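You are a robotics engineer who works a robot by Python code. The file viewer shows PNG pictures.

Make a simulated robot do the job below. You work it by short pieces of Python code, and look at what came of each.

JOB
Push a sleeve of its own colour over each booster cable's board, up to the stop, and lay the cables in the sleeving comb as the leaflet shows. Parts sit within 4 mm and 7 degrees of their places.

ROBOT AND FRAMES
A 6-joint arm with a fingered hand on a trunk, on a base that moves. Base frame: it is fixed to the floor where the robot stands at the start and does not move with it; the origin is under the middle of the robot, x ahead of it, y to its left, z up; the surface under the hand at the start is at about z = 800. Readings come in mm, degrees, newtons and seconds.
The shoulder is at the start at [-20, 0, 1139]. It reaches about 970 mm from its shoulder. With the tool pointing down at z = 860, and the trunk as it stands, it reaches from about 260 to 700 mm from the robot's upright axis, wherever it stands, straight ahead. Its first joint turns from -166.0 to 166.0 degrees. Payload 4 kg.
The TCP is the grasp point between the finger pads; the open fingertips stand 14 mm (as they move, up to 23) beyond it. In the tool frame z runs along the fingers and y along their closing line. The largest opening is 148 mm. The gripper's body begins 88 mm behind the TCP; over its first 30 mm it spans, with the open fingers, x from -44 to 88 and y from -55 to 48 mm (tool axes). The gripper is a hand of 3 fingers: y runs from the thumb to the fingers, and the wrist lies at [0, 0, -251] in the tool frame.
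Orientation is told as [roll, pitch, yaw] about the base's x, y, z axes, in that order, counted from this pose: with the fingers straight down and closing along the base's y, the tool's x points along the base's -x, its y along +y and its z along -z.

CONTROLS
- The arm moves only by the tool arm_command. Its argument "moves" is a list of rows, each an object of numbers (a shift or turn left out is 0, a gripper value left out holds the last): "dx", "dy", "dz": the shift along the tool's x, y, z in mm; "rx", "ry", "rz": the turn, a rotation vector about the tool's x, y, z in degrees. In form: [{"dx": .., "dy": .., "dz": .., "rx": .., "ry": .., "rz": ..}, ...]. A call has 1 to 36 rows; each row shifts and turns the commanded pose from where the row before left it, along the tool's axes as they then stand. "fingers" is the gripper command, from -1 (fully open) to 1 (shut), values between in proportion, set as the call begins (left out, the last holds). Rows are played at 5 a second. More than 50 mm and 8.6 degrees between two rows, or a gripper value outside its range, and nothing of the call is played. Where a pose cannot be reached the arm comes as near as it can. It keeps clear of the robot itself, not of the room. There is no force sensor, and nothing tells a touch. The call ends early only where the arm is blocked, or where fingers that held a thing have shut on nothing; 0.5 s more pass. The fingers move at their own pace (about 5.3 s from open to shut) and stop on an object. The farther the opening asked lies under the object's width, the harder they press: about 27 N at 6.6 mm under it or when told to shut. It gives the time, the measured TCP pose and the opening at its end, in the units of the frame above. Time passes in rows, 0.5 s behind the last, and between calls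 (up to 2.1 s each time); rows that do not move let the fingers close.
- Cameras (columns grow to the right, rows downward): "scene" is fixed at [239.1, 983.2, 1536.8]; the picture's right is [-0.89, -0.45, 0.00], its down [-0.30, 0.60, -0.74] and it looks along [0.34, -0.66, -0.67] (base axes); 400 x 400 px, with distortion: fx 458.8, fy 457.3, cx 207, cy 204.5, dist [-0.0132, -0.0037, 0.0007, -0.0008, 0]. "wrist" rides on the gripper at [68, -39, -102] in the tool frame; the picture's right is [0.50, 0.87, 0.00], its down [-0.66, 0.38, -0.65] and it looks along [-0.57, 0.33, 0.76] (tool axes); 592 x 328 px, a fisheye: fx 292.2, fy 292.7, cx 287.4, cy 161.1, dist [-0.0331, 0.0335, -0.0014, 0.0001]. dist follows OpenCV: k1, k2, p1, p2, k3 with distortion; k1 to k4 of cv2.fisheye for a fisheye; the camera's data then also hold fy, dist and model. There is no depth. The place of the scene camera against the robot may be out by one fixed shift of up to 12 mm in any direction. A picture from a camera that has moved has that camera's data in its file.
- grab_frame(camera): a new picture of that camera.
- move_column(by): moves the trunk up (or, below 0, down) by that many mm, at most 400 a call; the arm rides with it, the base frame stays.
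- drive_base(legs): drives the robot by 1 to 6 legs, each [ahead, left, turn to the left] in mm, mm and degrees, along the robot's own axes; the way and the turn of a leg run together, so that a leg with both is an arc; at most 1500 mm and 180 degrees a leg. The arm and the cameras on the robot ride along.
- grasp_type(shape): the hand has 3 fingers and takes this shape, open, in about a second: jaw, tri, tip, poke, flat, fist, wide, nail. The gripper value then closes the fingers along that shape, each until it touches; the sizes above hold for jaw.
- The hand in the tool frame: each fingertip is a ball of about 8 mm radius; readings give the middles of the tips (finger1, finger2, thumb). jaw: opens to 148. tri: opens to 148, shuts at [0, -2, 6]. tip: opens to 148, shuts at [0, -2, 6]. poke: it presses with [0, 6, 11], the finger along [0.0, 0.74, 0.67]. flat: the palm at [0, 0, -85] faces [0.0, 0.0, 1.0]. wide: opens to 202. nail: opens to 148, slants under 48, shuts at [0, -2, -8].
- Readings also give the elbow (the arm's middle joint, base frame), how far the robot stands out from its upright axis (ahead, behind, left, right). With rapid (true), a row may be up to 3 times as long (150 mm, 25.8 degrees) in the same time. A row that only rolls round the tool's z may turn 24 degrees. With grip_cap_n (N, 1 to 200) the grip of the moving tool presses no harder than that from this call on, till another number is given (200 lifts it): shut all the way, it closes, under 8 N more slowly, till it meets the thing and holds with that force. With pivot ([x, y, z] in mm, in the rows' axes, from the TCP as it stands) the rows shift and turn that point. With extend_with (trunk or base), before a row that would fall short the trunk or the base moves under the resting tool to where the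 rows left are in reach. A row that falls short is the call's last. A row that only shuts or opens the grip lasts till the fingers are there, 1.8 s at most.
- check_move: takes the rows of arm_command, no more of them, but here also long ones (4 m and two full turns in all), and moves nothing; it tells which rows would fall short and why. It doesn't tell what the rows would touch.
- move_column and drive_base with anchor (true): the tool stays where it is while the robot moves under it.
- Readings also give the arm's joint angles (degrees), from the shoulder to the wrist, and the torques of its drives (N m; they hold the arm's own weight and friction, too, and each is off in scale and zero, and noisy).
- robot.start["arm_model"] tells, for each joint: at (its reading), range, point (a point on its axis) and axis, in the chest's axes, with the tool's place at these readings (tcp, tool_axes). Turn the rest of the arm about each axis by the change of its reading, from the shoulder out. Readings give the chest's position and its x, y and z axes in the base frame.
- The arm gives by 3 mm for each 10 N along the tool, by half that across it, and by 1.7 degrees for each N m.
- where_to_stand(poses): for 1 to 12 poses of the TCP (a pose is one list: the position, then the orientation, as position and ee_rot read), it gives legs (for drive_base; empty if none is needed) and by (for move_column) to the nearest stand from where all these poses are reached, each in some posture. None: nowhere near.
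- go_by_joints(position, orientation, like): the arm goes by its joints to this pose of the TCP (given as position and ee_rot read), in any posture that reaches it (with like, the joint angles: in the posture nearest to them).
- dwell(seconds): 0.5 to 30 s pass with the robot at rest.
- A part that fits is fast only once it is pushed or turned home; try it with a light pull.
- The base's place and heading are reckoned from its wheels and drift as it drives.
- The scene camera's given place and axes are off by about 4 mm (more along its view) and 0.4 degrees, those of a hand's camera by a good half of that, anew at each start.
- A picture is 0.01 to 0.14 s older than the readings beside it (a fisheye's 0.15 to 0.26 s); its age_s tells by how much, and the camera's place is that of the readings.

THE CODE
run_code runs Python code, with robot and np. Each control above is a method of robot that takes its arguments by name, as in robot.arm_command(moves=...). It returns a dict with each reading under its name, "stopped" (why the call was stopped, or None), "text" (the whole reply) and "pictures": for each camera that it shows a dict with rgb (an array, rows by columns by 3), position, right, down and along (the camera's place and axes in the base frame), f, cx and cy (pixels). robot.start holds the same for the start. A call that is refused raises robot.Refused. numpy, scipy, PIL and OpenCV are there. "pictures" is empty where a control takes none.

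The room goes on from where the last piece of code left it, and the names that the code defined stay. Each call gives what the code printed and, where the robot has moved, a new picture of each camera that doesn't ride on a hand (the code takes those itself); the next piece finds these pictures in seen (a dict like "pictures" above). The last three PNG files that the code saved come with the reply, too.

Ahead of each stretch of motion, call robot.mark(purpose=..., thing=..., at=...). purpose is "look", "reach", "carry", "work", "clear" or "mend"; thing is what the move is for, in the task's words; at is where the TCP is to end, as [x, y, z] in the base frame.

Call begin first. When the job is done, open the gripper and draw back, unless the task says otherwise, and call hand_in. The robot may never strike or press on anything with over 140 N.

Request:
begin()

```text
The code runs in /workdir/runs/start0.
t: 0.0
position: [333.5, 95.2, 1087.8]
ee_rot: [0.1, 0.0, 0.0]
gripper_width: 147.8
shape: jaw
fingertips: [[71.1, 40.1, 5.0], [-70.5, 41.0, 5.8], [-0.1, -82.6, 5.7]]
joint angles: [-16.2, -2.7, 0.0, 122.1, -2.3, 54.0, -72.5]
joint torques: [-0.58, -9.57, 0.5, -6.76, 0.01, -0.05, 0.02]
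elbow: [44.3, 6.3, 1510.6]
trunk travel left (down, up): [-287.0, 30.0]
robot x, y, heading: [-1.0, 0.2, 0.2]
stands out: [415.0, 268.0, 330.0, 260.0]
chest position: [-50.4, 1.1, 1142.3]
chest axes: [[0.993, 0.0, -0.1178], [0.0, 1.0, 0.0], [0.1178, 0.0, 0.993]]
at 0 s; pictures: scene
```

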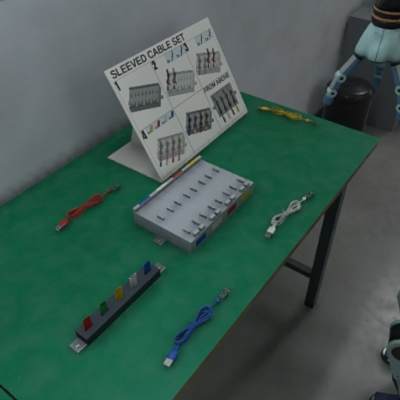

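```python
import cv2, json
from PIL import Image
print(robot.start.keys())
print(robot.start['text'])
print(robot.start['arm_model'])
r=robot.grab_frame(camera='scene'); sc=r['pictures']['scene']
print({k:v for k,v in sc.items() if k!='rgb'})
r=robot.grab_frame(camera='wrist'); wr=r['pictures']['wrist']
print({k:v for k,v in wr.items() if k!='rgb'})
def save(a,name,s=1,box=None):
    if box is not None: a=a[box[1]:box[3],box[0]:box[2]]
    a=np.clip(a,0,255).astype(np.uint8)
    a=cv2.resize(a,None,fx=s,fy=s,interpolation=cv2.INTER_CUBIC)
    Image.fromarray(a).save(name)
save(sc['rgb'],'a.png',3)
save(wr['rgb'],'b.png',2)
save(sc['rgb'],'c.png',7,(95,10,260,190))
```

```text
dict_keys(['stopped', 'text', 't', 'position', 'ee_rot', 'gripper_width', 'shape', 'fingertips', 'joint angles', 'joint torques', 'elbow', 'trunk travel left (down, up)', 'robot x, y, heading', 'stands out', 'chest position', 'chest axes', 'pictures', 'arm_model'])
t: 0.0
position: [333.5, 95.2, 1087.8]
ee_rot: [0.1, 0.0, 0.0]
gripper_width: 147.8
shape: jaw
fingertips: [[71.1, 40.1, 5.0], [-70.5, 41.0, 5.8], [-0.1, -82.6, 5.7]]
joint angles: [-16.2, -2.7, 0.0, 122.1, -2.3, 54.0, -72.5]
joint torques: [-0.58, -9.57, 0.5, -6.76, 0.01, -0.05, 0.02]
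elbow: [44.3, 6.3, 1510.6]
trunk travel left (down, up): [-287.0, 30.0]
robot x, y, heading: [-1.0, 0.2, 0.2]
stands out: [415.0, 268.0, 330.0, 260.0]
chest position: [-50.4, 1.1, 1142.3]
chest axes: [[0.993, 0.0, -0.1178], [0.0, 1.0, 0.0], [0.1178, 0.0, 0.993]]
{'at': [-16.21, -2.65, 0.0, 122.14, -2.33, 54.03, -72.53], 'range': [[-164.0, 164.0], [-84.0, 118.0], [0.0, 0.0], [2.0, 147.0], [-164.0, 164.0], [-115.0, 115.0], [-172.0, 172.0]], 'point': [[30.0, 0.0, -167.5], [30.0, 0.0, 0.0], [25.0, -1.4, 112.2], [49.8, 5.8, 375.8], [160.2, 37.9, 354.4], [356.7, 95.0, 238.7], [364.9, 95.0, 169.2]], 'axis': [[0.0, 0.0, -1.0], [-0.2792, 0.9602, 0.0], [0.0, 0.0, 0.0], [-0.2792, 0.9602, 0.0], [0.8358, 0.243, -0.4923], [-0.2982, 0.9538, -0.0354], [0.1179, 0.0, -0.993]], 'slides': [False, False, False, False, False, False, False], 'tcp': [386.2, 95.0, -10.2], 'tool_axes': [[-0.993, 0.0, -0.1179], [0.0, 1.0, 0.0], [0.1179, 0.0, -0.993]]}
{'position': array([ 239.1,  983.2, 1536.8]), 'right': array([-0.8923, -0.4514,  0.    ]), 'down': array([-0.3016,  0.5961, -0.7441]), 'along': array([ 0.3359, -0.664 , -0.6681]), 'f': 458.8, 'cx': 207.0, 'cy': 204.5, 'fy': 457.3, 'dist': array([-0.0132, -0.0037,  0.0007, -0.0008,  0.    ]), 'model': 'radial', 'age_s': 0.055}
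{'position': array([ 265. ,   56.6, 1188.1]), 'right': array([-4.993e-01,  8.664e-01,  3.000e-04]), 'down': array([0.6558, 0.3777, 0.6537]), 'along': array([ 0.5663,  0.3266, -0.7568]), 'f': 292.2, 'cx': 287.4, 'cy': 161.1, 'fy': 292.7, 'dist': array([-0.0331,  0.0335, -0.0014,  0.0001]), 'model': 'fisheye', 'age_s': 0.205}
at 0 s; pictures: a.png, b.png, c.png
```

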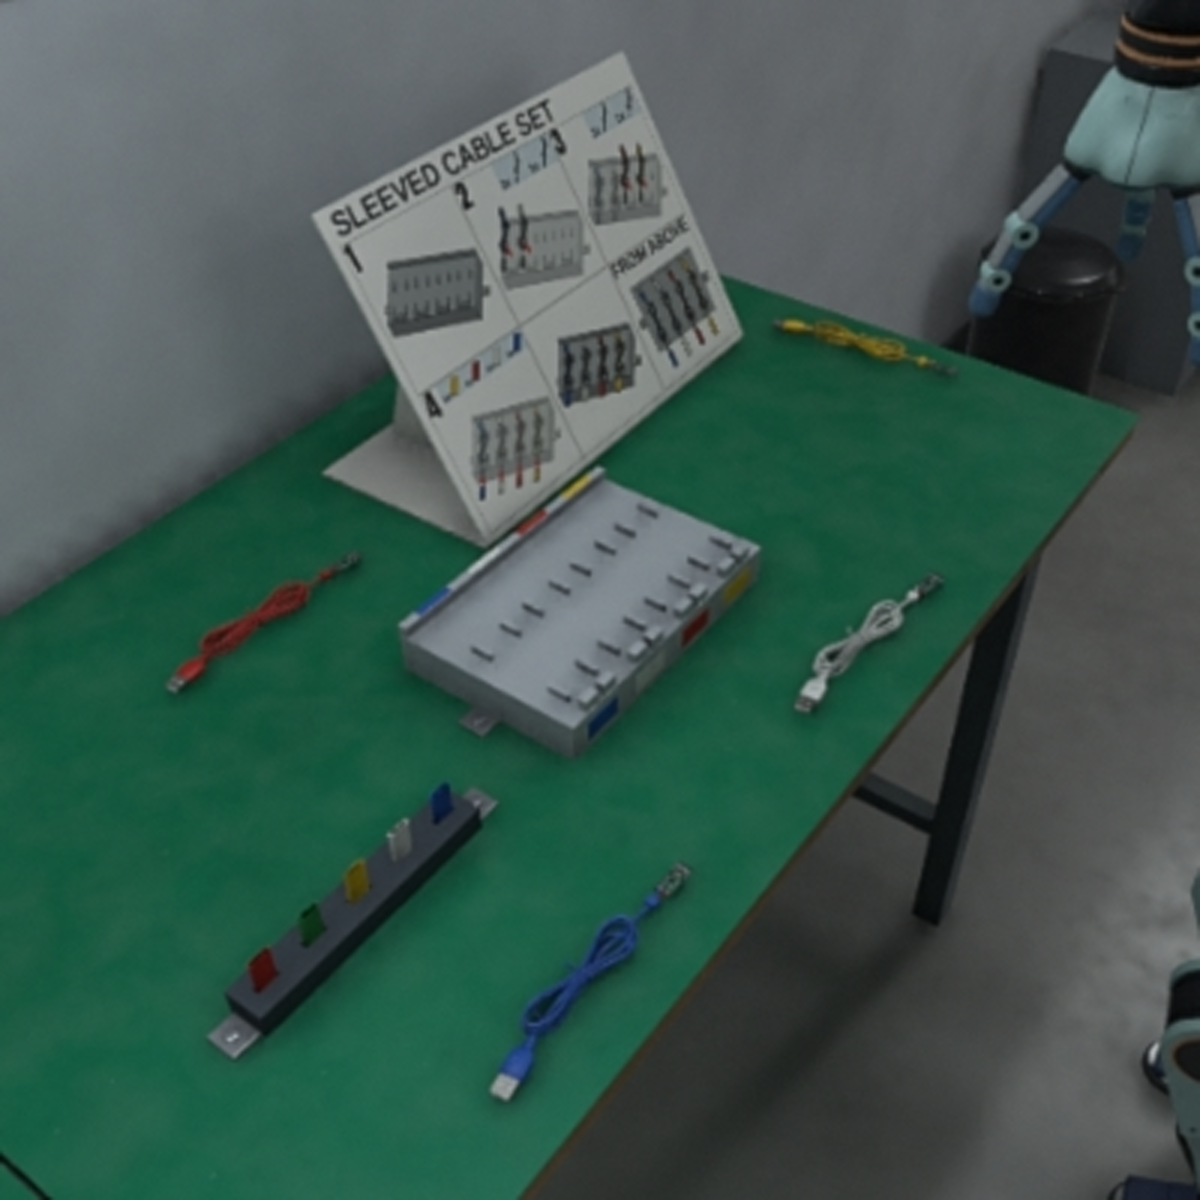

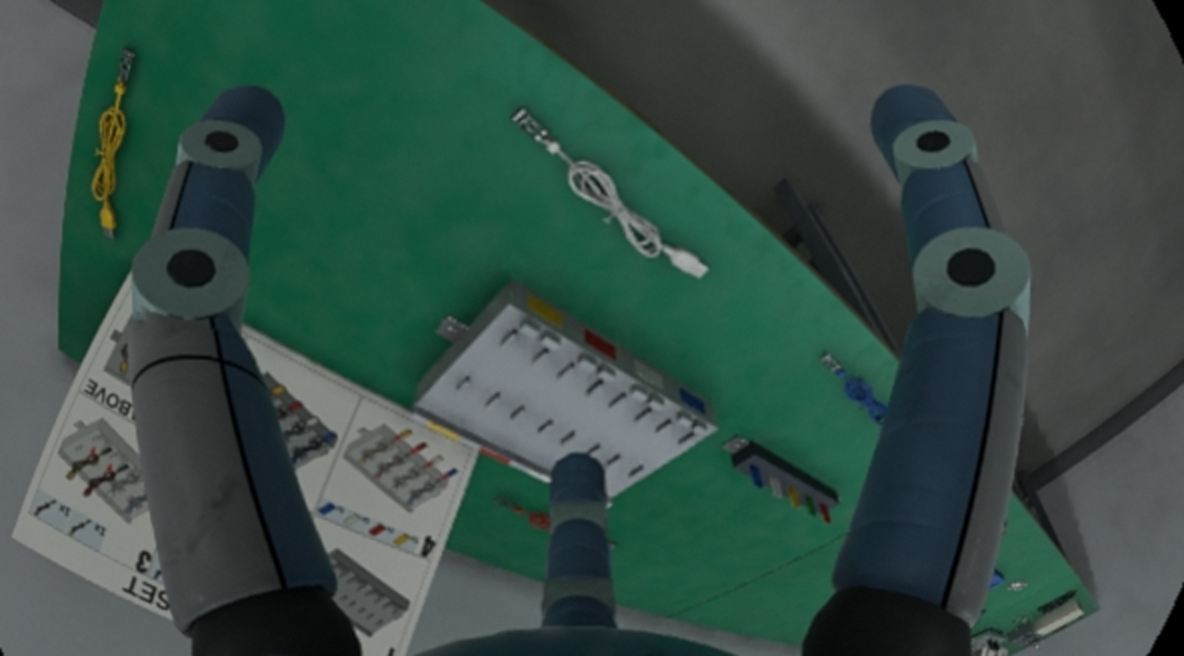

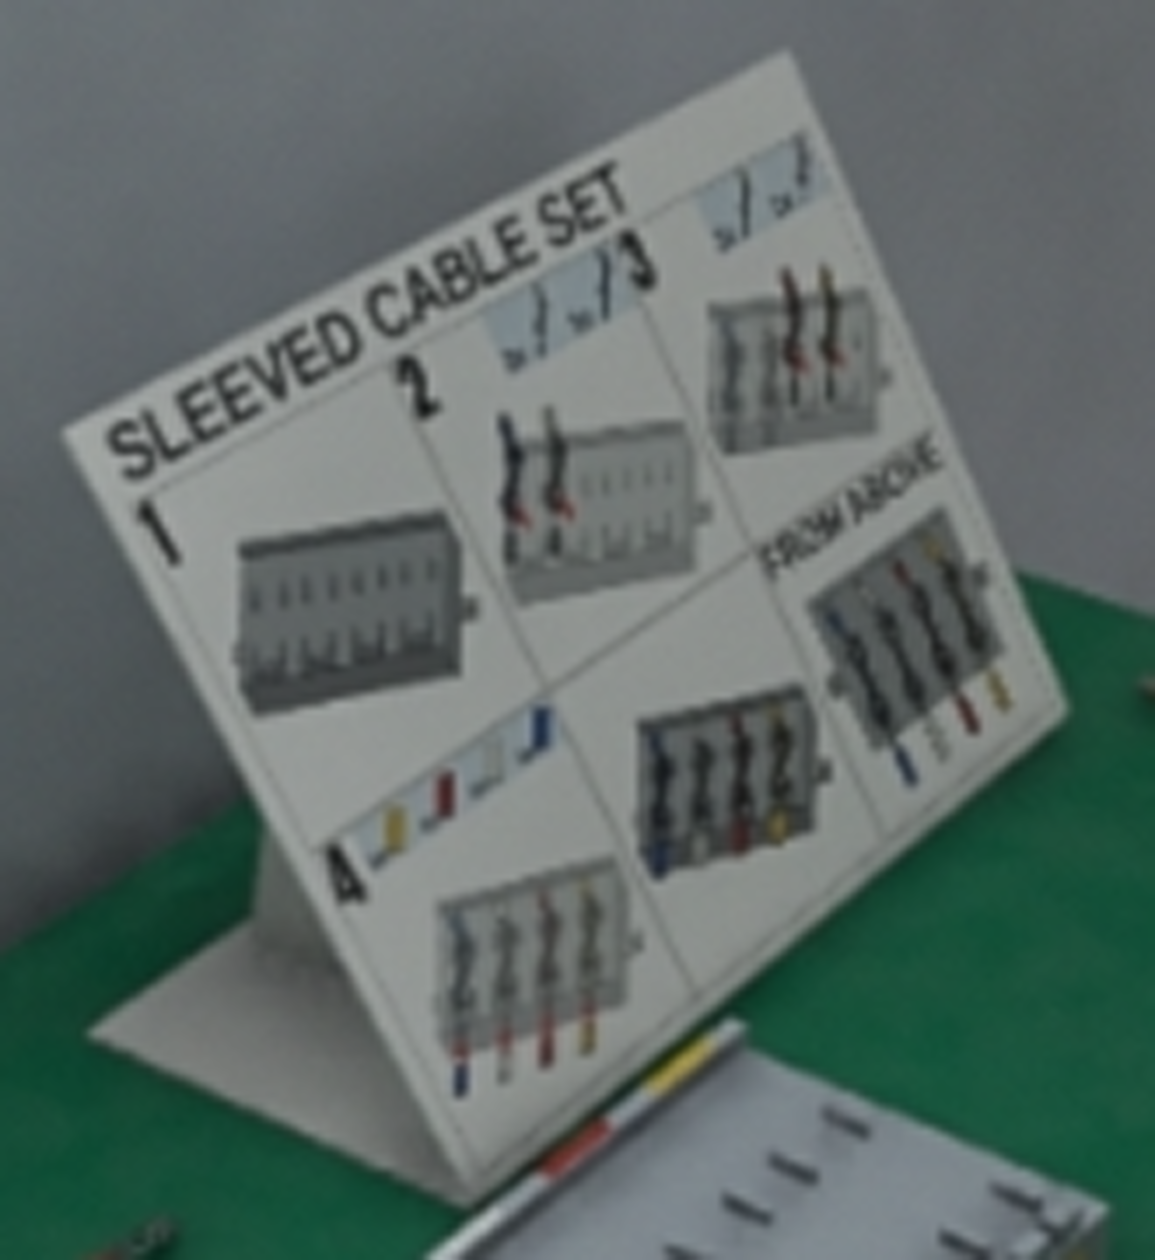

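```python
from scipy.spatial.transform import Rotation as Rot
import time
def snap(cam,n=6):
    ps=[robot.grab_frame(camera=cam)['pictures'][cam] for _ in range(n)]
    p=dict(ps[-1]); p['rgb']=np.mean([q['rgb'].astype(np.float32) for q in ps],0)
    return p
def camR(p): return np.array([p['right'],p['down'],p['along']],float)
def proj(p,P):
    P=np.asarray(P,float); sh=P.shape[:-1]
    X=(P.reshape(-1,3)-p['position'])@camR(p).T
    d=p['dist']
    if p['model']=='fisheye':
        r=np.hypot(X[:,0],X[:,1]); th=np.arctan2(r,X[:,2])
        td=th*(1+d[0]*th**2+d[1]*th**4+d[2]*th**6+d[3]*th**8)
        x=X[:,0]/np.maximum(r,1e-9)*td; y=X[:,1]/np.maximum(r,1e-9)*td
    else:
        a=X[:,0]/X[:,2]; b=X[:,1]/X[:,2]; r2=a*a+b*b
        k=1+d[0]*r2+d[1]*r2**2+d[4]*r2**3
        x=a*k+2*d[2]*a*b+d[3]*(r2+2*a*a); y=b*k+d[2]*(r2+2*b*b)+2*d[3]*a*b
    return np.stack([x*p['f']+p['cx'],y*p['fy']+p['cy']],-1).reshape(sh+(2,))
def ray(p,uv):
    K=np.array([[p['f'],0,p['cx']],[0,p['fy'],p['cy']],[0,0,1]])
    d=np.array(p['dist'],float)
    if p['model']=='fisheye':
        x=(uv[0]-p['cx'])/p['f']; y=(uv[1]-p['cy'])/p['fy']; td=np.hypot(x,y); th=td
        for i in range(30): th=td/(1+d[0]*th**2+d[1]*th**4+d[2]*th**6+d[3]*th**8)
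        v=np.array([x/max(td,1e-9)*np.sin(th),y/max(td,1e-9)*np.sin(th),np.cos(th)])
    else:
        q=cv2.undistortPoints(np.array([[uv]],float),K,d)[0,0]; v=np.array([q[0],q[1],1]); v/=np.linalg.norm(v)
    return v@camR(p)
def hit(p,uv,z):
    v=ray(p,uv); return p['position']+v*(z-p['position'][2])/v[2]
def tri(obs):
    A=np.zeros((3,3)); b=np.zeros(3)
    for p,uv in obs:
        v=ray(p,uv); M=np.eye(3)-np.outer(v,v); A+=M; b+=M@p['position']
    X=np.linalg.solve(A,b)
    return X,[np.round(proj(p,X)-uv,1) for p,uv in obs]
def ortho(p,x0,x1,y0,y1,z,s,name=None,grid=50,gain=1.4):
    # picture: up=+x, left=+y
    xs=x1-np.arange(int((x1-x0)*s))/s; ys=y1-np.arange(int((y1-y0)*s))/s
    X,Y=np.meshgrid(xs,ys,indexing='ij')
    uv=proj(p,np.stack([X,Y,np.full_like(X,z)],-1)).astype(np.float32)
    im=cv2.remap(p['rgb'].astype(np.float32),uv[...,0],uv[...,1],cv2.INTER_CUBIC)
    im=np.clip(im*gain,0,255).astype(np.uint8)
    if grid:
        ov=im.copy()
        for x in range(int(np.ceil(x0/grid))*grid,int(x1)+1,grid):
            r=int(round((x1-x)*s)); cv2.line(ov,(0,r),(im.shape[1],r),(255,255,255),1)
        for y in range(int(np.ceil(y0/grid))*grid,int(y1)+1,grid):
            c=int(round((y1-y)*s)); cv2.line(ov,(c,0),(c,im.shape[0]),(255,255,255),1)
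        im=cv2.addWeighted(ov,0.25,im,0.75,0)
        for x in range(int(np.ceil(x0/grid))*grid,int(x1)+1,grid):
            cv2.putText(im,str(x),(2,int((x1-x)*s)-2),0,0.4,(255,255,0),1)
        for y in range(int(np.ceil(y0/grid))*grid,int(y1)+1,grid):
            cv2.putText(im,str(y),(int((y1-y)*s)+2,12),0,0.4,(255,255,0),1)
    if name: Image.fromarray(im).save(name)
    return im
S0=snap('scene',16); W0=snap('wrist',16)
r=robot.grab_frame(camera='scene'); print(r['text'])
ortho(S0,200,850,-350,750,800,1.3,'a.png')
ortho(W0,200,850,-350,750,800,1.3,'b.png')
save(S0['rgb']*1.4,'c.png',9,(125,148,262,258))
```

```text
taken
at 0 s; pictures: a.png, b.png, c.png
```

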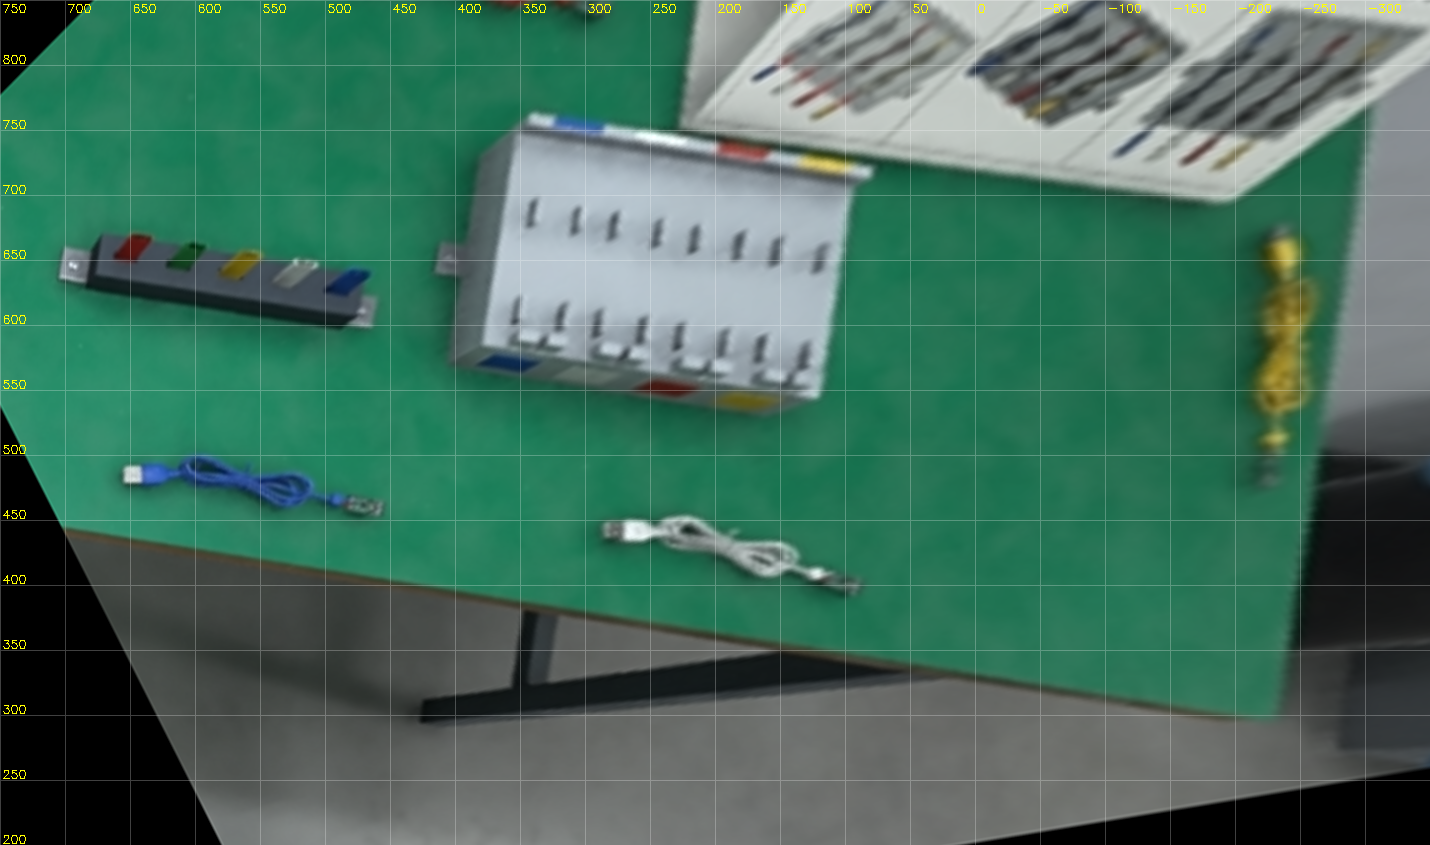

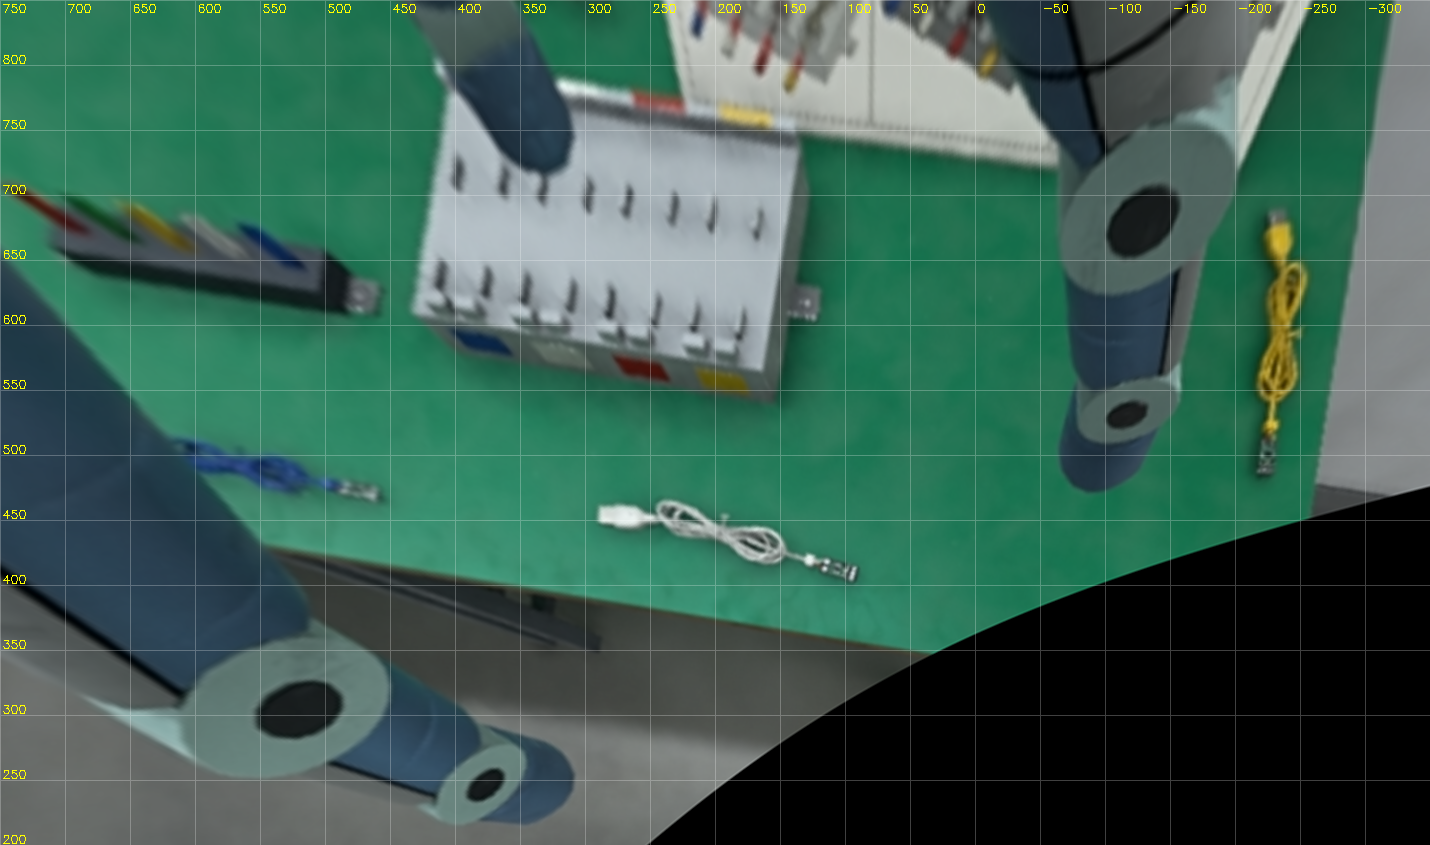

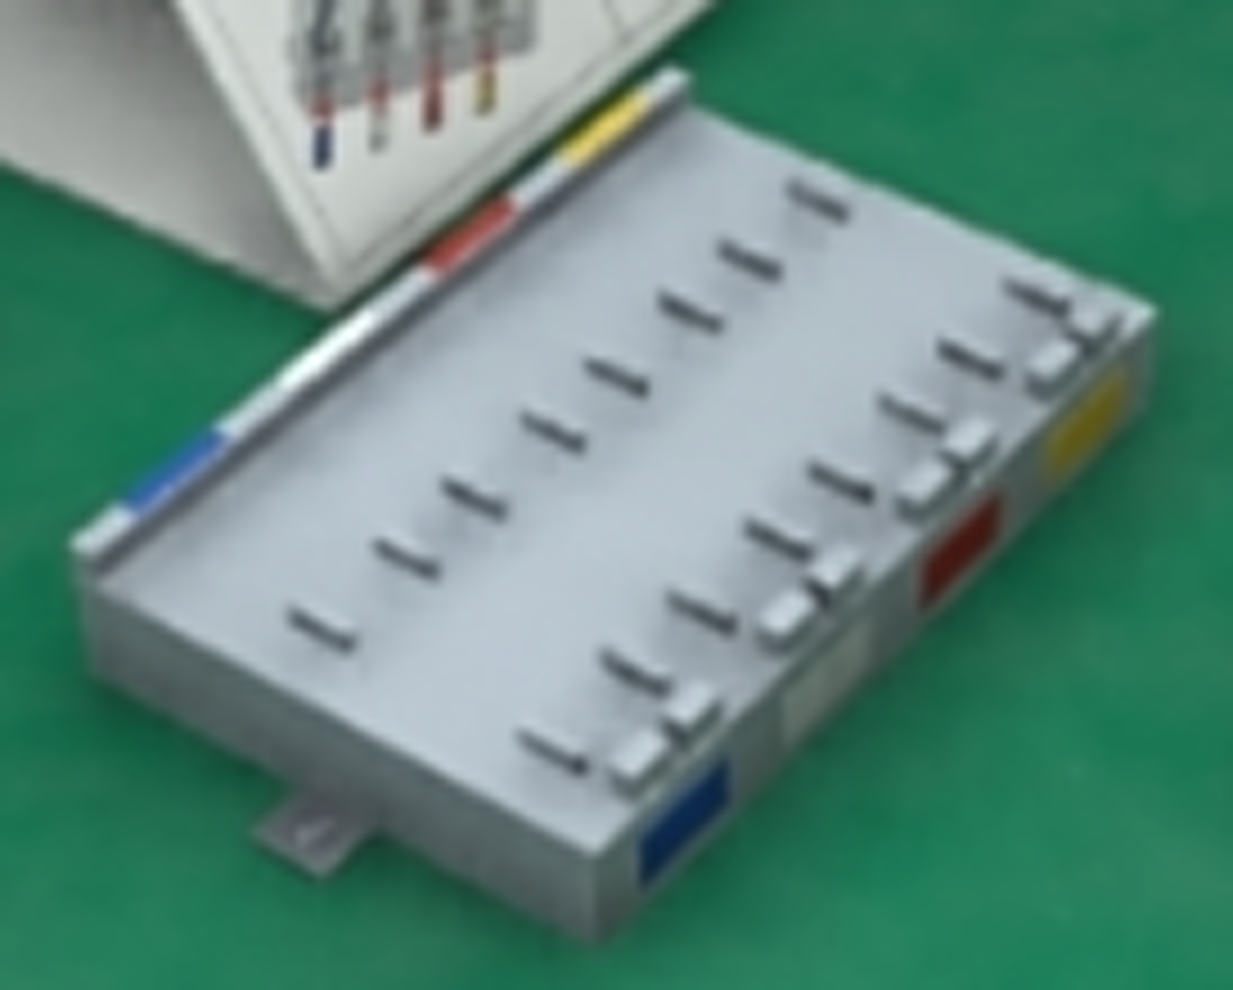

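```python
src=np.float32([[103.5,71.5],[207.5,17],[247.5,111],[161.5,181]]); dst=np.float32([[0,0],[1400,0],[1400,1000],[0,1000]])
H=cv2.getPerspectiveTransform(src,dst)
im=cv2.warpPerspective(S0['rgb']*1.6,H,(1400,1000),flags=cv2.INTER_LANCZOS4)
save(im,'a.png')
save(S0['rgb']*1.7,'b.png',8,(60,250,240,375))
save(W0['rgb']*1.4,'c.png',6,(200,40,430,270))
```

```text
at 0 s; pictures: a.png, b.png, c.png
```

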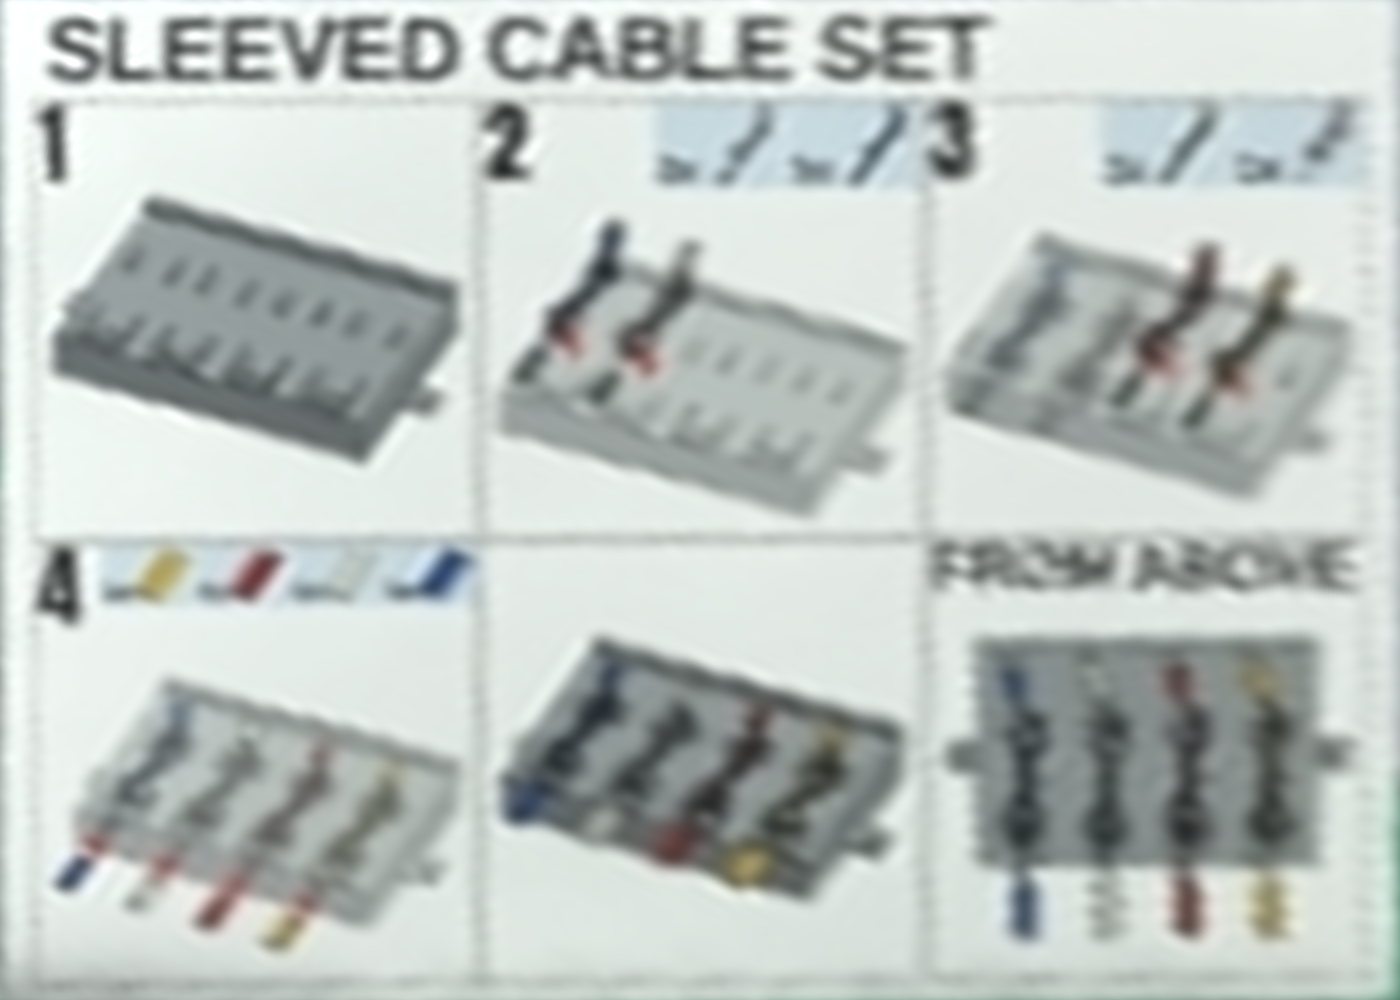

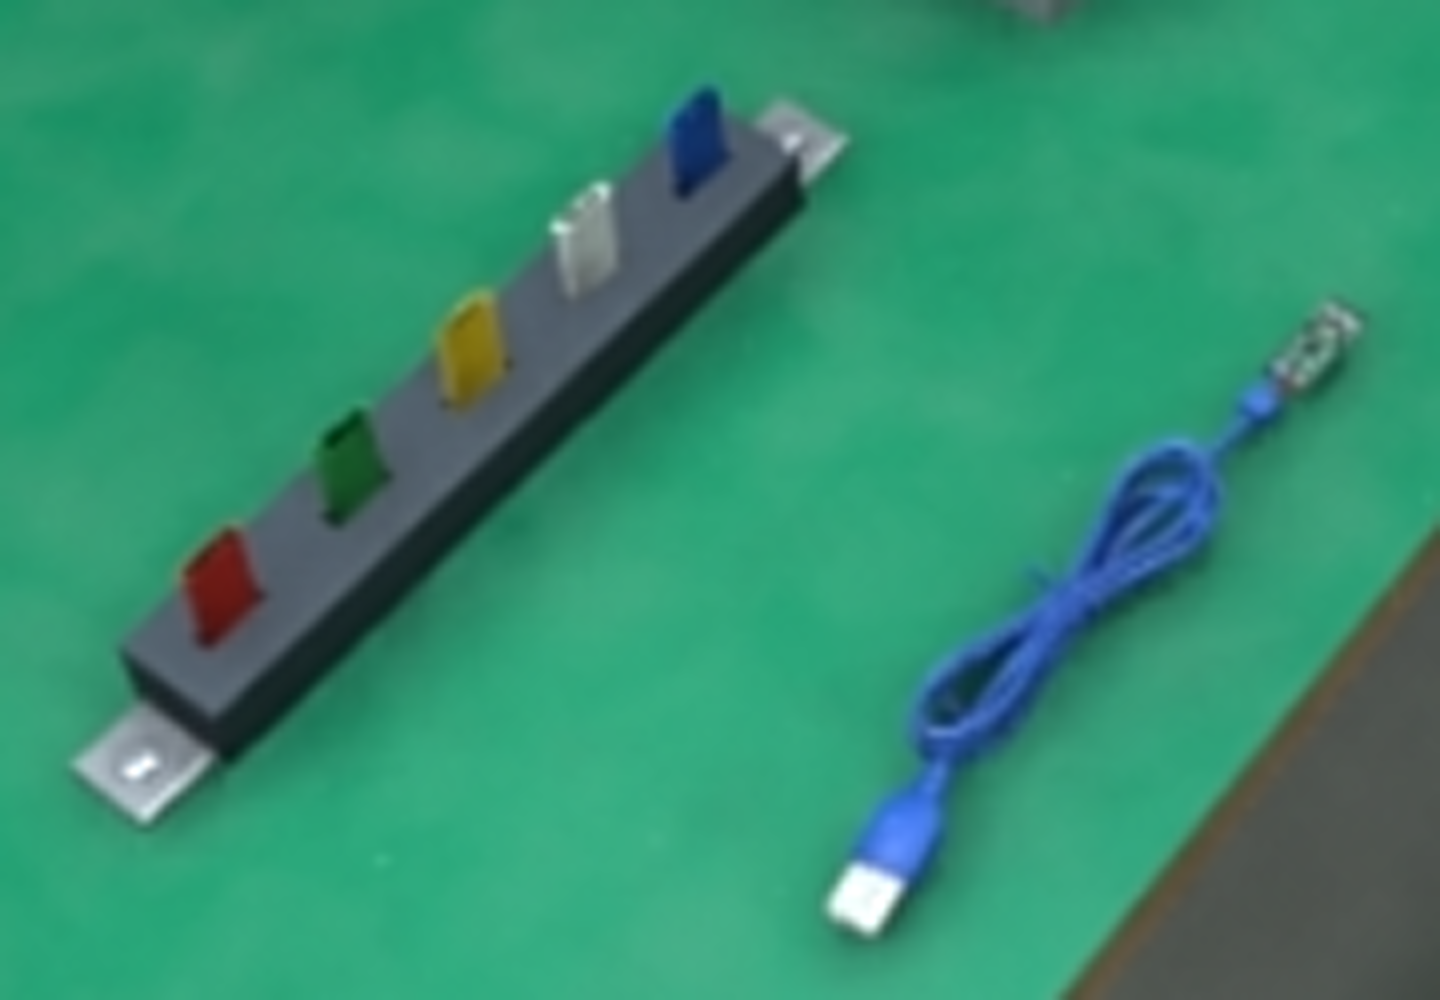

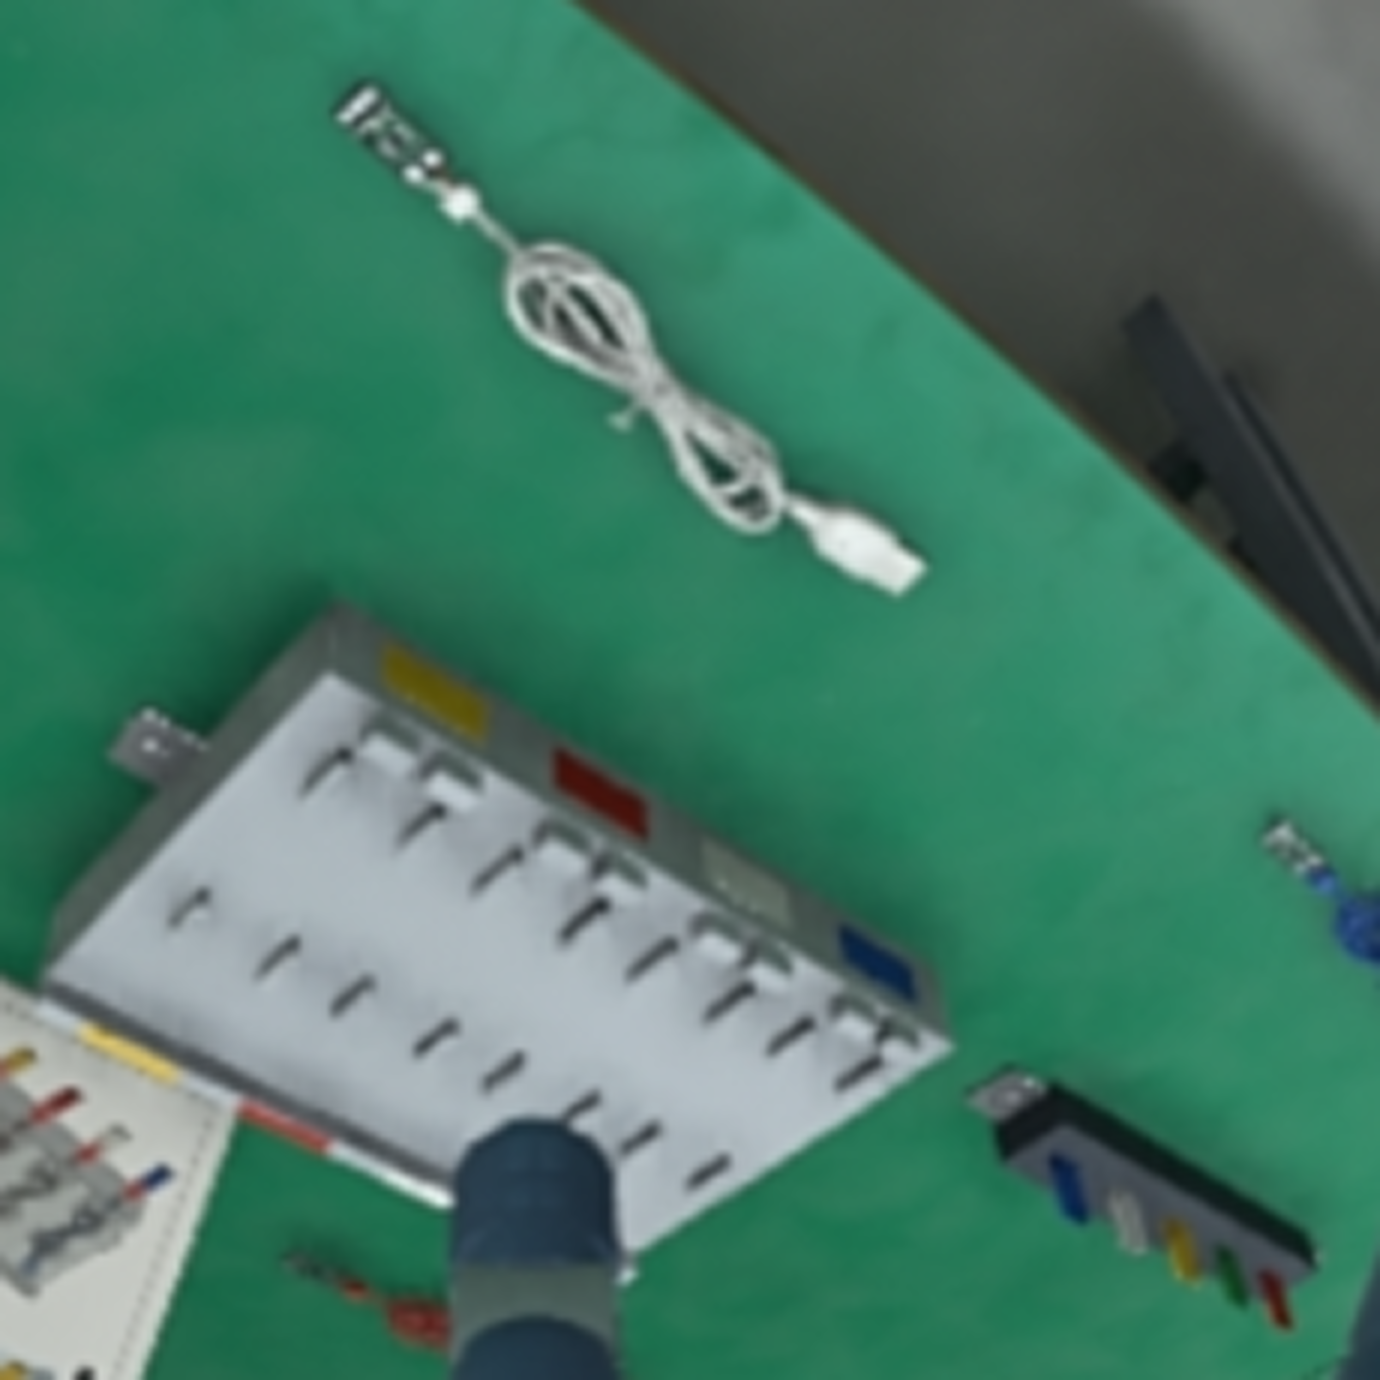

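```python
R0=np.diag([-1.,1,-1])
def R_of(rpy): return Rot.from_euler('xyz',rpy,degrees=True).as_matrix()@R0
def rpy_of(R): return Rot.from_matrix(R@R0.T).as_euler('xyz',degrees=True)
def Rz(a): return Rot.from_euler('z',a,degrees=True).as_matrix()
def Rax(ax,a): return Rot.from_rotvec(np.array(ax,float)/np.linalg.norm(ax)*np.radians(a)).as_matrix()
np.set_printoptions(precision=2,suppress=True,linewidth=160)
print('leg',hit(S0,(310,305),0))
# common points
def s9(x,y): return (125+(x+.5)/9-.5,148+(y+.5)/9-.5)
def s8(x,y): return (60+(x+.5)/8-.5,250+(y+.5)/8-.5)
def w6(x,y): return (200+(x+.5)/6-.5,40+(y+.5)/6-.5)
for n,a,b in [('comb FL top',s9(595,852),w6(955,1046)),('comb FR top',s9(1160,310),w6(328,672)),('stand screw',s8(793,140),w6(1008,1093)),('blue top',s8(692,105),w6(1078,1218)),('red top',s8(210,552),w6(1283,1325)),('blue stop',s8(1260,404),w6(1323,880)),('red label',s9(960,550),w6(601,793))]:
    print(n,tri([(S0,a),(W0,b)]))
ortho(S0,780,960,250,560,806,4,'a.png',grid=20)
ortho(S0,400,700,420,740,806,4,'b.png',grid=20)
TH=-8.9
U=Rz(TH)@[1,0,0]; V=Rz(TH)@[0,1,0]
Rdown=lambda yaw: Rz(yaw)@R0
Rins=Rax(V,-90)@Rdown(180+TH)
print(Rins, rpy_of(Rins))
P={'blue':[488,560,815,0,0,-99],'white':[440,195,815,0,0,-102],'red':[878,400,815,0,0,-100],'yellow':[590,-235,815,0,0,177],
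'c1':[650,360,855,0,0,171],'c4':[620,180,855,0,0,171],'sb':[630,505,910,*rpy_of(Rins)],'sr':[655,665,910,*rpy_of(Rins)],'sr2':[655,665,980,*rpy_of(Rins)]}
for k,p in P.items(): print(k,robot.where_to_stand(poses=[list(map(float,p))])['text'])
for ks in (['blue','white','c1','c4','sb','sr','sr2'],['blue','white','red','c1','c4','sb','sr','sr2'],list(P)):
    print(ks,robot.where_to_stand(poses=[list(map(float,P[k])) for k in ks])['text'])
```

```text
leg [ 366.35 -188.83    0.  ]
comb FL top (array([575.45, 401.35, 831.29]), [array([-1.4, -1.6]), array([ 1.2, -1.9])])
comb FR top (array([534.27, 155.11, 832.52]), [array([-1.2, -1.4]), array([ 1.6, -2.5])])
stand screw (array([615.63, 469.02, 800.2 ]), [array([-1.3, -1.6]), array([ 1.1, -1.6])])
blue top (array([621.96, 500.85, 844.07]), [array([-1.4, -1.8]), array([ 1.1, -1.7])])
red top (array([648.7 , 658.96, 842.52]), [array([-1.8, -2.3]), array([ 1.1, -1.7])])
blue stop (array([470.31, 491.73, 802.75]), [array([-2.1, -1.8]), array([ 1.5, -2.1])])
red label (array([550.3 , 248.74, 813.53]), [array([-1.3, -1.4]), array([ 1.4, -2.1])])
solution.py:74: UserWarning: Gimbal lock detected. Setting third angle to zero since it is not possible to uniquely determine all angles.
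[[ 0.   -0.15  0.99]
 [-0.   -0.99 -0.15]
 [ 1.   -0.   -0.  ]] [-171.1   90.     0. ]
blue legs: [[150.0, 150.0, 0.0]]
by: 0.0
white legs: []
by: 0.0
red legs: [[375.0, 225.0, 0.0]]
by: -200.0
yellow legs: [[75.0, -75.0, 0.0]]
by: 0.0
c1 legs: [[150.0, 150.0, 0.0]]
by: 0.0
c4 legs: [[75.0, 75.0, 0.0]]
by: 0.0
sb legs: [[75.0, 150.0, 0.0]]
by: 0.0
sr legs: [[225.0, 225.0, 0.0]]
by: 0.0
sr2 legs: [[150.0, 225.0, 0.0]]
by: 0.0
['blue', 'white', 'c1', 'c4', 'sb', 'sr', 'sr2'] legs: [[150.0, 225.0, 0.0]]
by: -100.0
['blue', 'white', 'red', 'c1', 'c4', 'sb', 'sr', 'sr2'] legs: [[225.0, 375.0, 0.0]]
by: 0.0
['blue', 'white', 'red', 'yellow', 'c1', 'c4', 'sb', 'sr', 'sr2'] legs: None
by: None
at 0 s; pictures: scene, a.png, b.png
```

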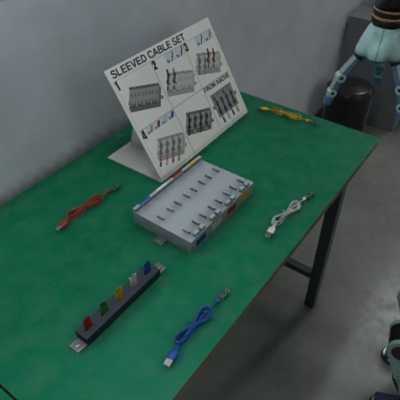

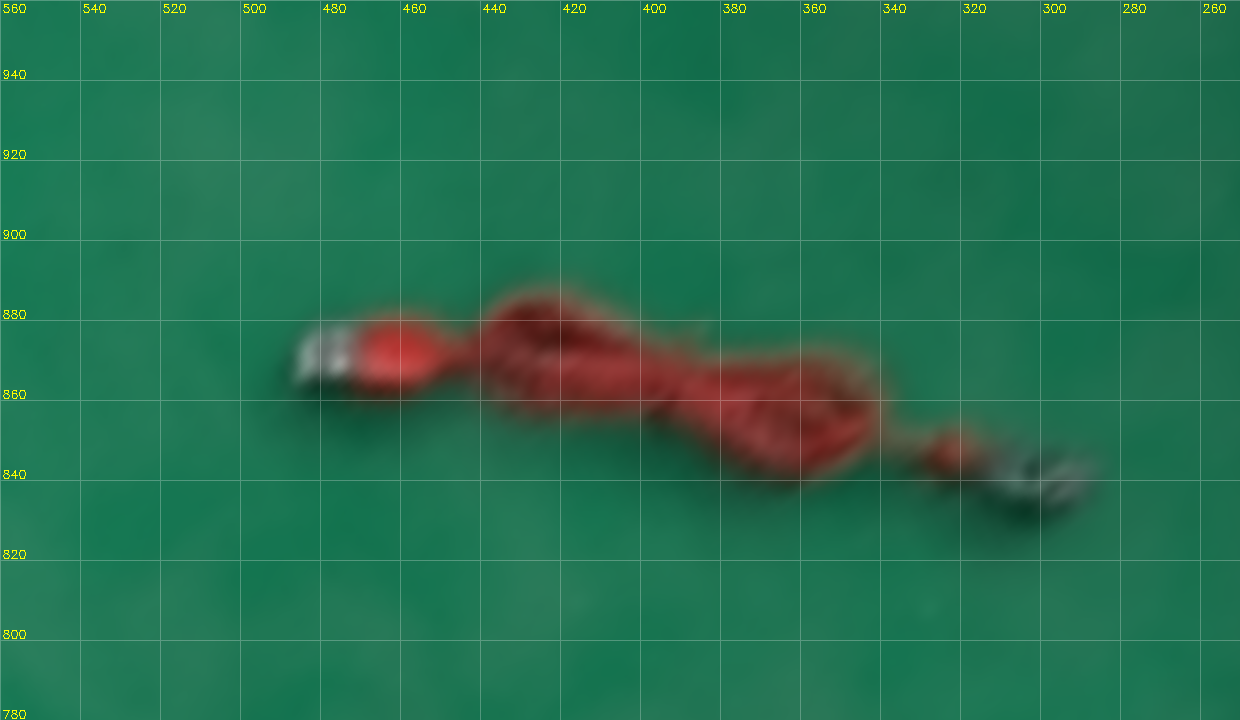

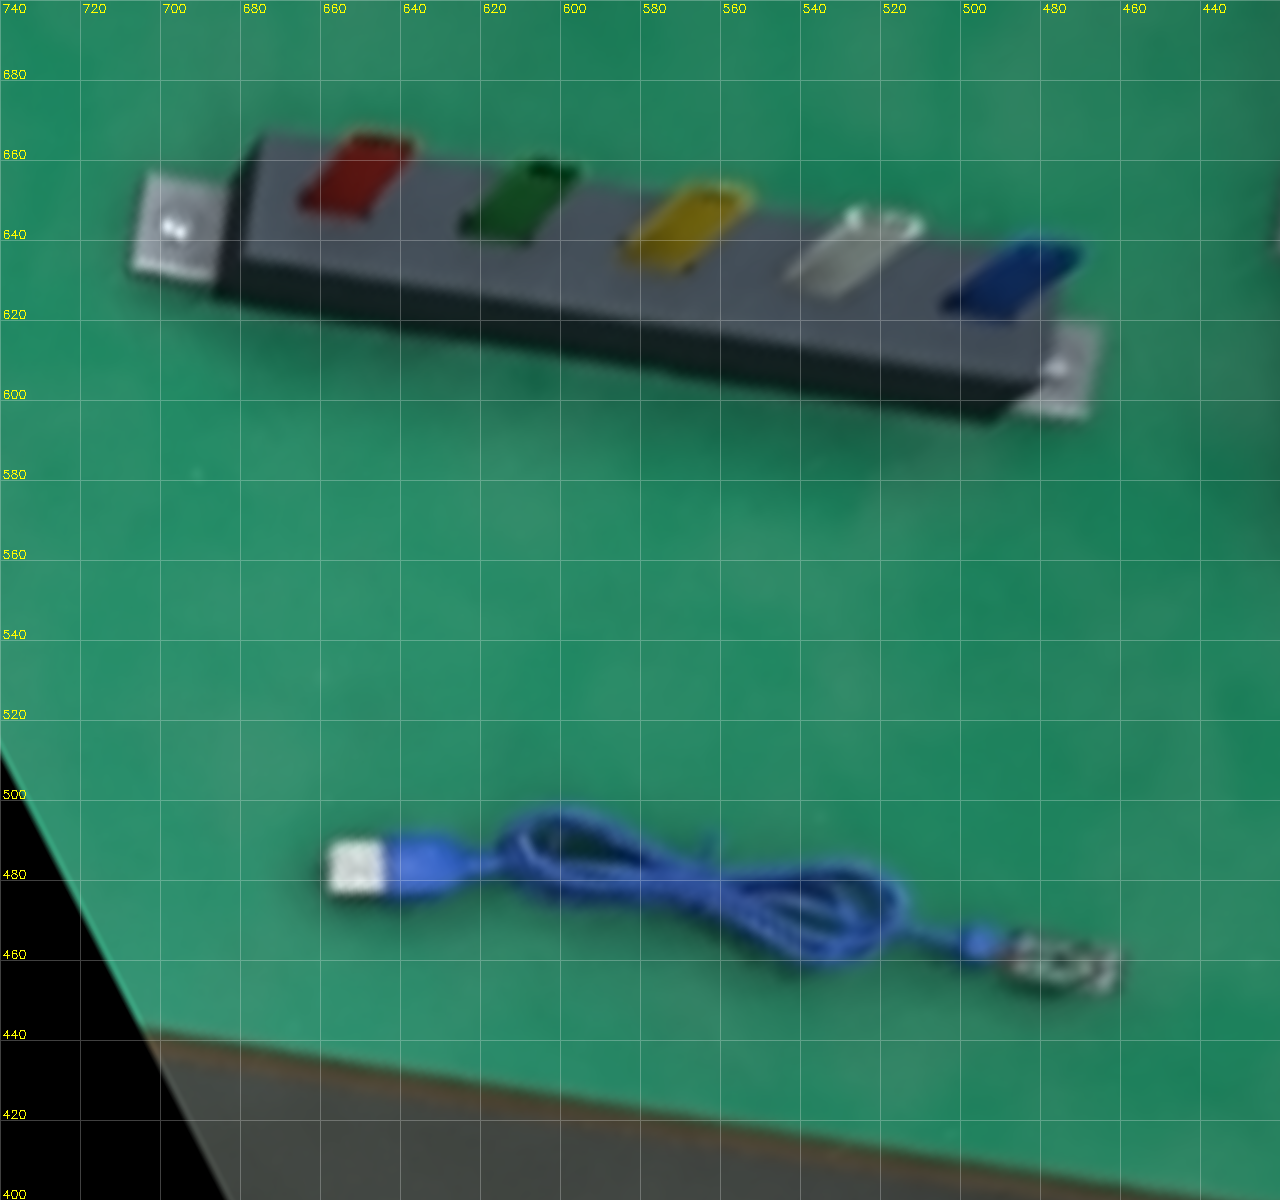

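```python
from scipy.optimize import least_squares
import warnings; warnings.filterwarnings('ignore')
AM=robot.start['arm_model']
def fk(q):
    R=np.eye(3); t=np.zeros(3)
    for i in range(7):
        if i==2: continue
        Ri=Rax(AM['axis'][i],q[i]-AM['at'][i]); p=np.array(AM['point'][i])
        t=t+R@(p-Ri@p); R=R@Ri
    return R@np.array(AM['tcp'])+t, R@np.array(AM['tool_axes']).T
CH_p=np.array(robot.start['chest position']); CH_R=np.array(robot.start['chest axes']).T
p,R=fk(AM['at']); print(CH_p+CH_R@p, CH_R@R)
def ik(p,R,base,q0,dz=0):
    Rb=Rz(base[2]); cp=Rb@CH_p+[base[0],base[1],dz]; cR=Rb@CH_R
    pt=cR.T@(np.array(p)-cp); Rt=cR.T@R
    def f(x):
        a,b=fk([x[0],x[1],0,*x[2:]]); return np.r_[(a-pt)/5,np.degrees(Rot.from_matrix(b@Rt.T).as_rotvec())]
    s=least_squares(f,[q0[0],q0[1],*q0[3:]]); x=s.x
    return np.array([x[0],x[1],0,*x[2:]]),round(s.cost,2)
def W(u,v,z): return U*u+V*v+np.array([0,0,z])
def T(p): return np.array([np.dot(p,U),np.dot(p,V),p[2]])
for st in [(40,420),(80,430),(115,440)]:
    b=W(*st,0); base=(b[0],b[1],TH); print(st,b)
    for k,p,R,q0 in [('blue',[485,563,820],Rdown(-99),[-30,20,0,110,0,40,0]),('white',[440,195,820],Rdown(-102),[20,20,0,110,0,40,0]),('red',[870,392,820],Rdown(-100),[0,60,0,40,0,70,0]),('c1',W(570,455,860),Rdown(171),[0,30,0,80,0,60,90]),
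       ('sb',[622,501,915],Rins,[-30,50,0,110,30,-90,90]),('sr',[648,659,915],Rins,[-30,50,0,110,30,-90,90]),('sbh',[622,501,990],Rins,[-30,50,0,110,30,-90,90])]:
        print('  ',k,*ik(p,R,base,q0))
print(robot.grab_frame(camera='wrist').keys())
for uv in [(385,355),(392,335),(398,295),(395,395)]: print(uv,hit(S0,uv,60),hit(S0,uv,300))
```

```text
[ 331.9    96.1  1086.68] [[-1.  0.  0.]
 [ 0.  1.  0.]
 [-0.  0. -1.]]
(40, 420) [104.5  408.75   0.  ]
   blue [-29.06  37.07   0.   118.69 -10.33  18.61  38.8 ] 0.0
   white [ 22.34  36.03   0.   120.75   8.74  17.14 -27.45] 0.0
   red [-7.33 82.75  0.   12.06 -0.89 72.1   8.56] 48.04
   c1 [-3.52 41.97  0.   92.71 -0.66 38.57 94.11] 0.0
   sb [ -30.27   59.55    0.    127.48   30.89 -102.81   93.62] 0.0
   sr [-48.45  61.65   0.   108.99  48.   -90.52  83.01] 0.0
   sbh [-31.04  46.53   0.   134.47  31.11 -97.61  90.51] 0.0
(80, 430) [145.56 412.45   0.  ]
   blue [-30.6   34.75   0.   126.24 -14.76  13.62  44.89] 0.0
   white [ 25.91  34.3    0.   126.86  13.15  13.08 -35.48] 0.0
   red [-6.97 82.81  0.   12.06 -0.84 76.04  8.18] 6.58
   c1 [ -2.68  37.81   0.   102.17  -0.57  33.26  93.24] 0.0
   sb [ -32.45   60.87    0.    133.21   34.2  -108.54   97.91] 0.0
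   sr [-51.69  61.22   0.   114.85  51.39 -94.31  86.9 ] 0.0
   sbh [ -33.39   47.17    0.    140.67   34.16 -103.28   94.42] 0.0
(115, 440) [181.69 416.91   0.  ]
   blue [-32.05  33.07   0.   132.64 -22.87   9.26  54.57] 0.0
   white [ 29.73  33.19   0.   131.64  19.92   9.88 -46.1 ] 0.0
   red [-6.51 73.04  0.   32.74 -0.83 67.49  7.88] 0.0
   c1 [ -1.67  34.53   0.   109.83  -0.41  28.88  92.11] 0.0
   sb [ -34.67   62.82    0.    137.87   38.03 -113.5   102.66] 0.0
   sr [-54.88  61.25   0.   119.62  54.97 -97.26  90.71] 0.0
   sbh [ -35.8    48.59    0.    145.84   37.73 -108.34   98.83] 0.0
dict_keys(['stopped', 'text', 'taken', 'pictures'])
(385, 355) [ 59.07 -56.07  60.  ] [ 88.32 112.82 300.  ]
(392, 335) [  51.79 -150.06   60.  ] [ 82.23  34.11 300.  ]
(398, 295) [  63.81 -346.25   60.  ] [  92.3 -130.2  300. ]
(395, 395) [ 0.8  77.65 60.  ] [ 39.53 224.82 300.  ]
at 0 s; pictures: none, as the robot has not moved
```

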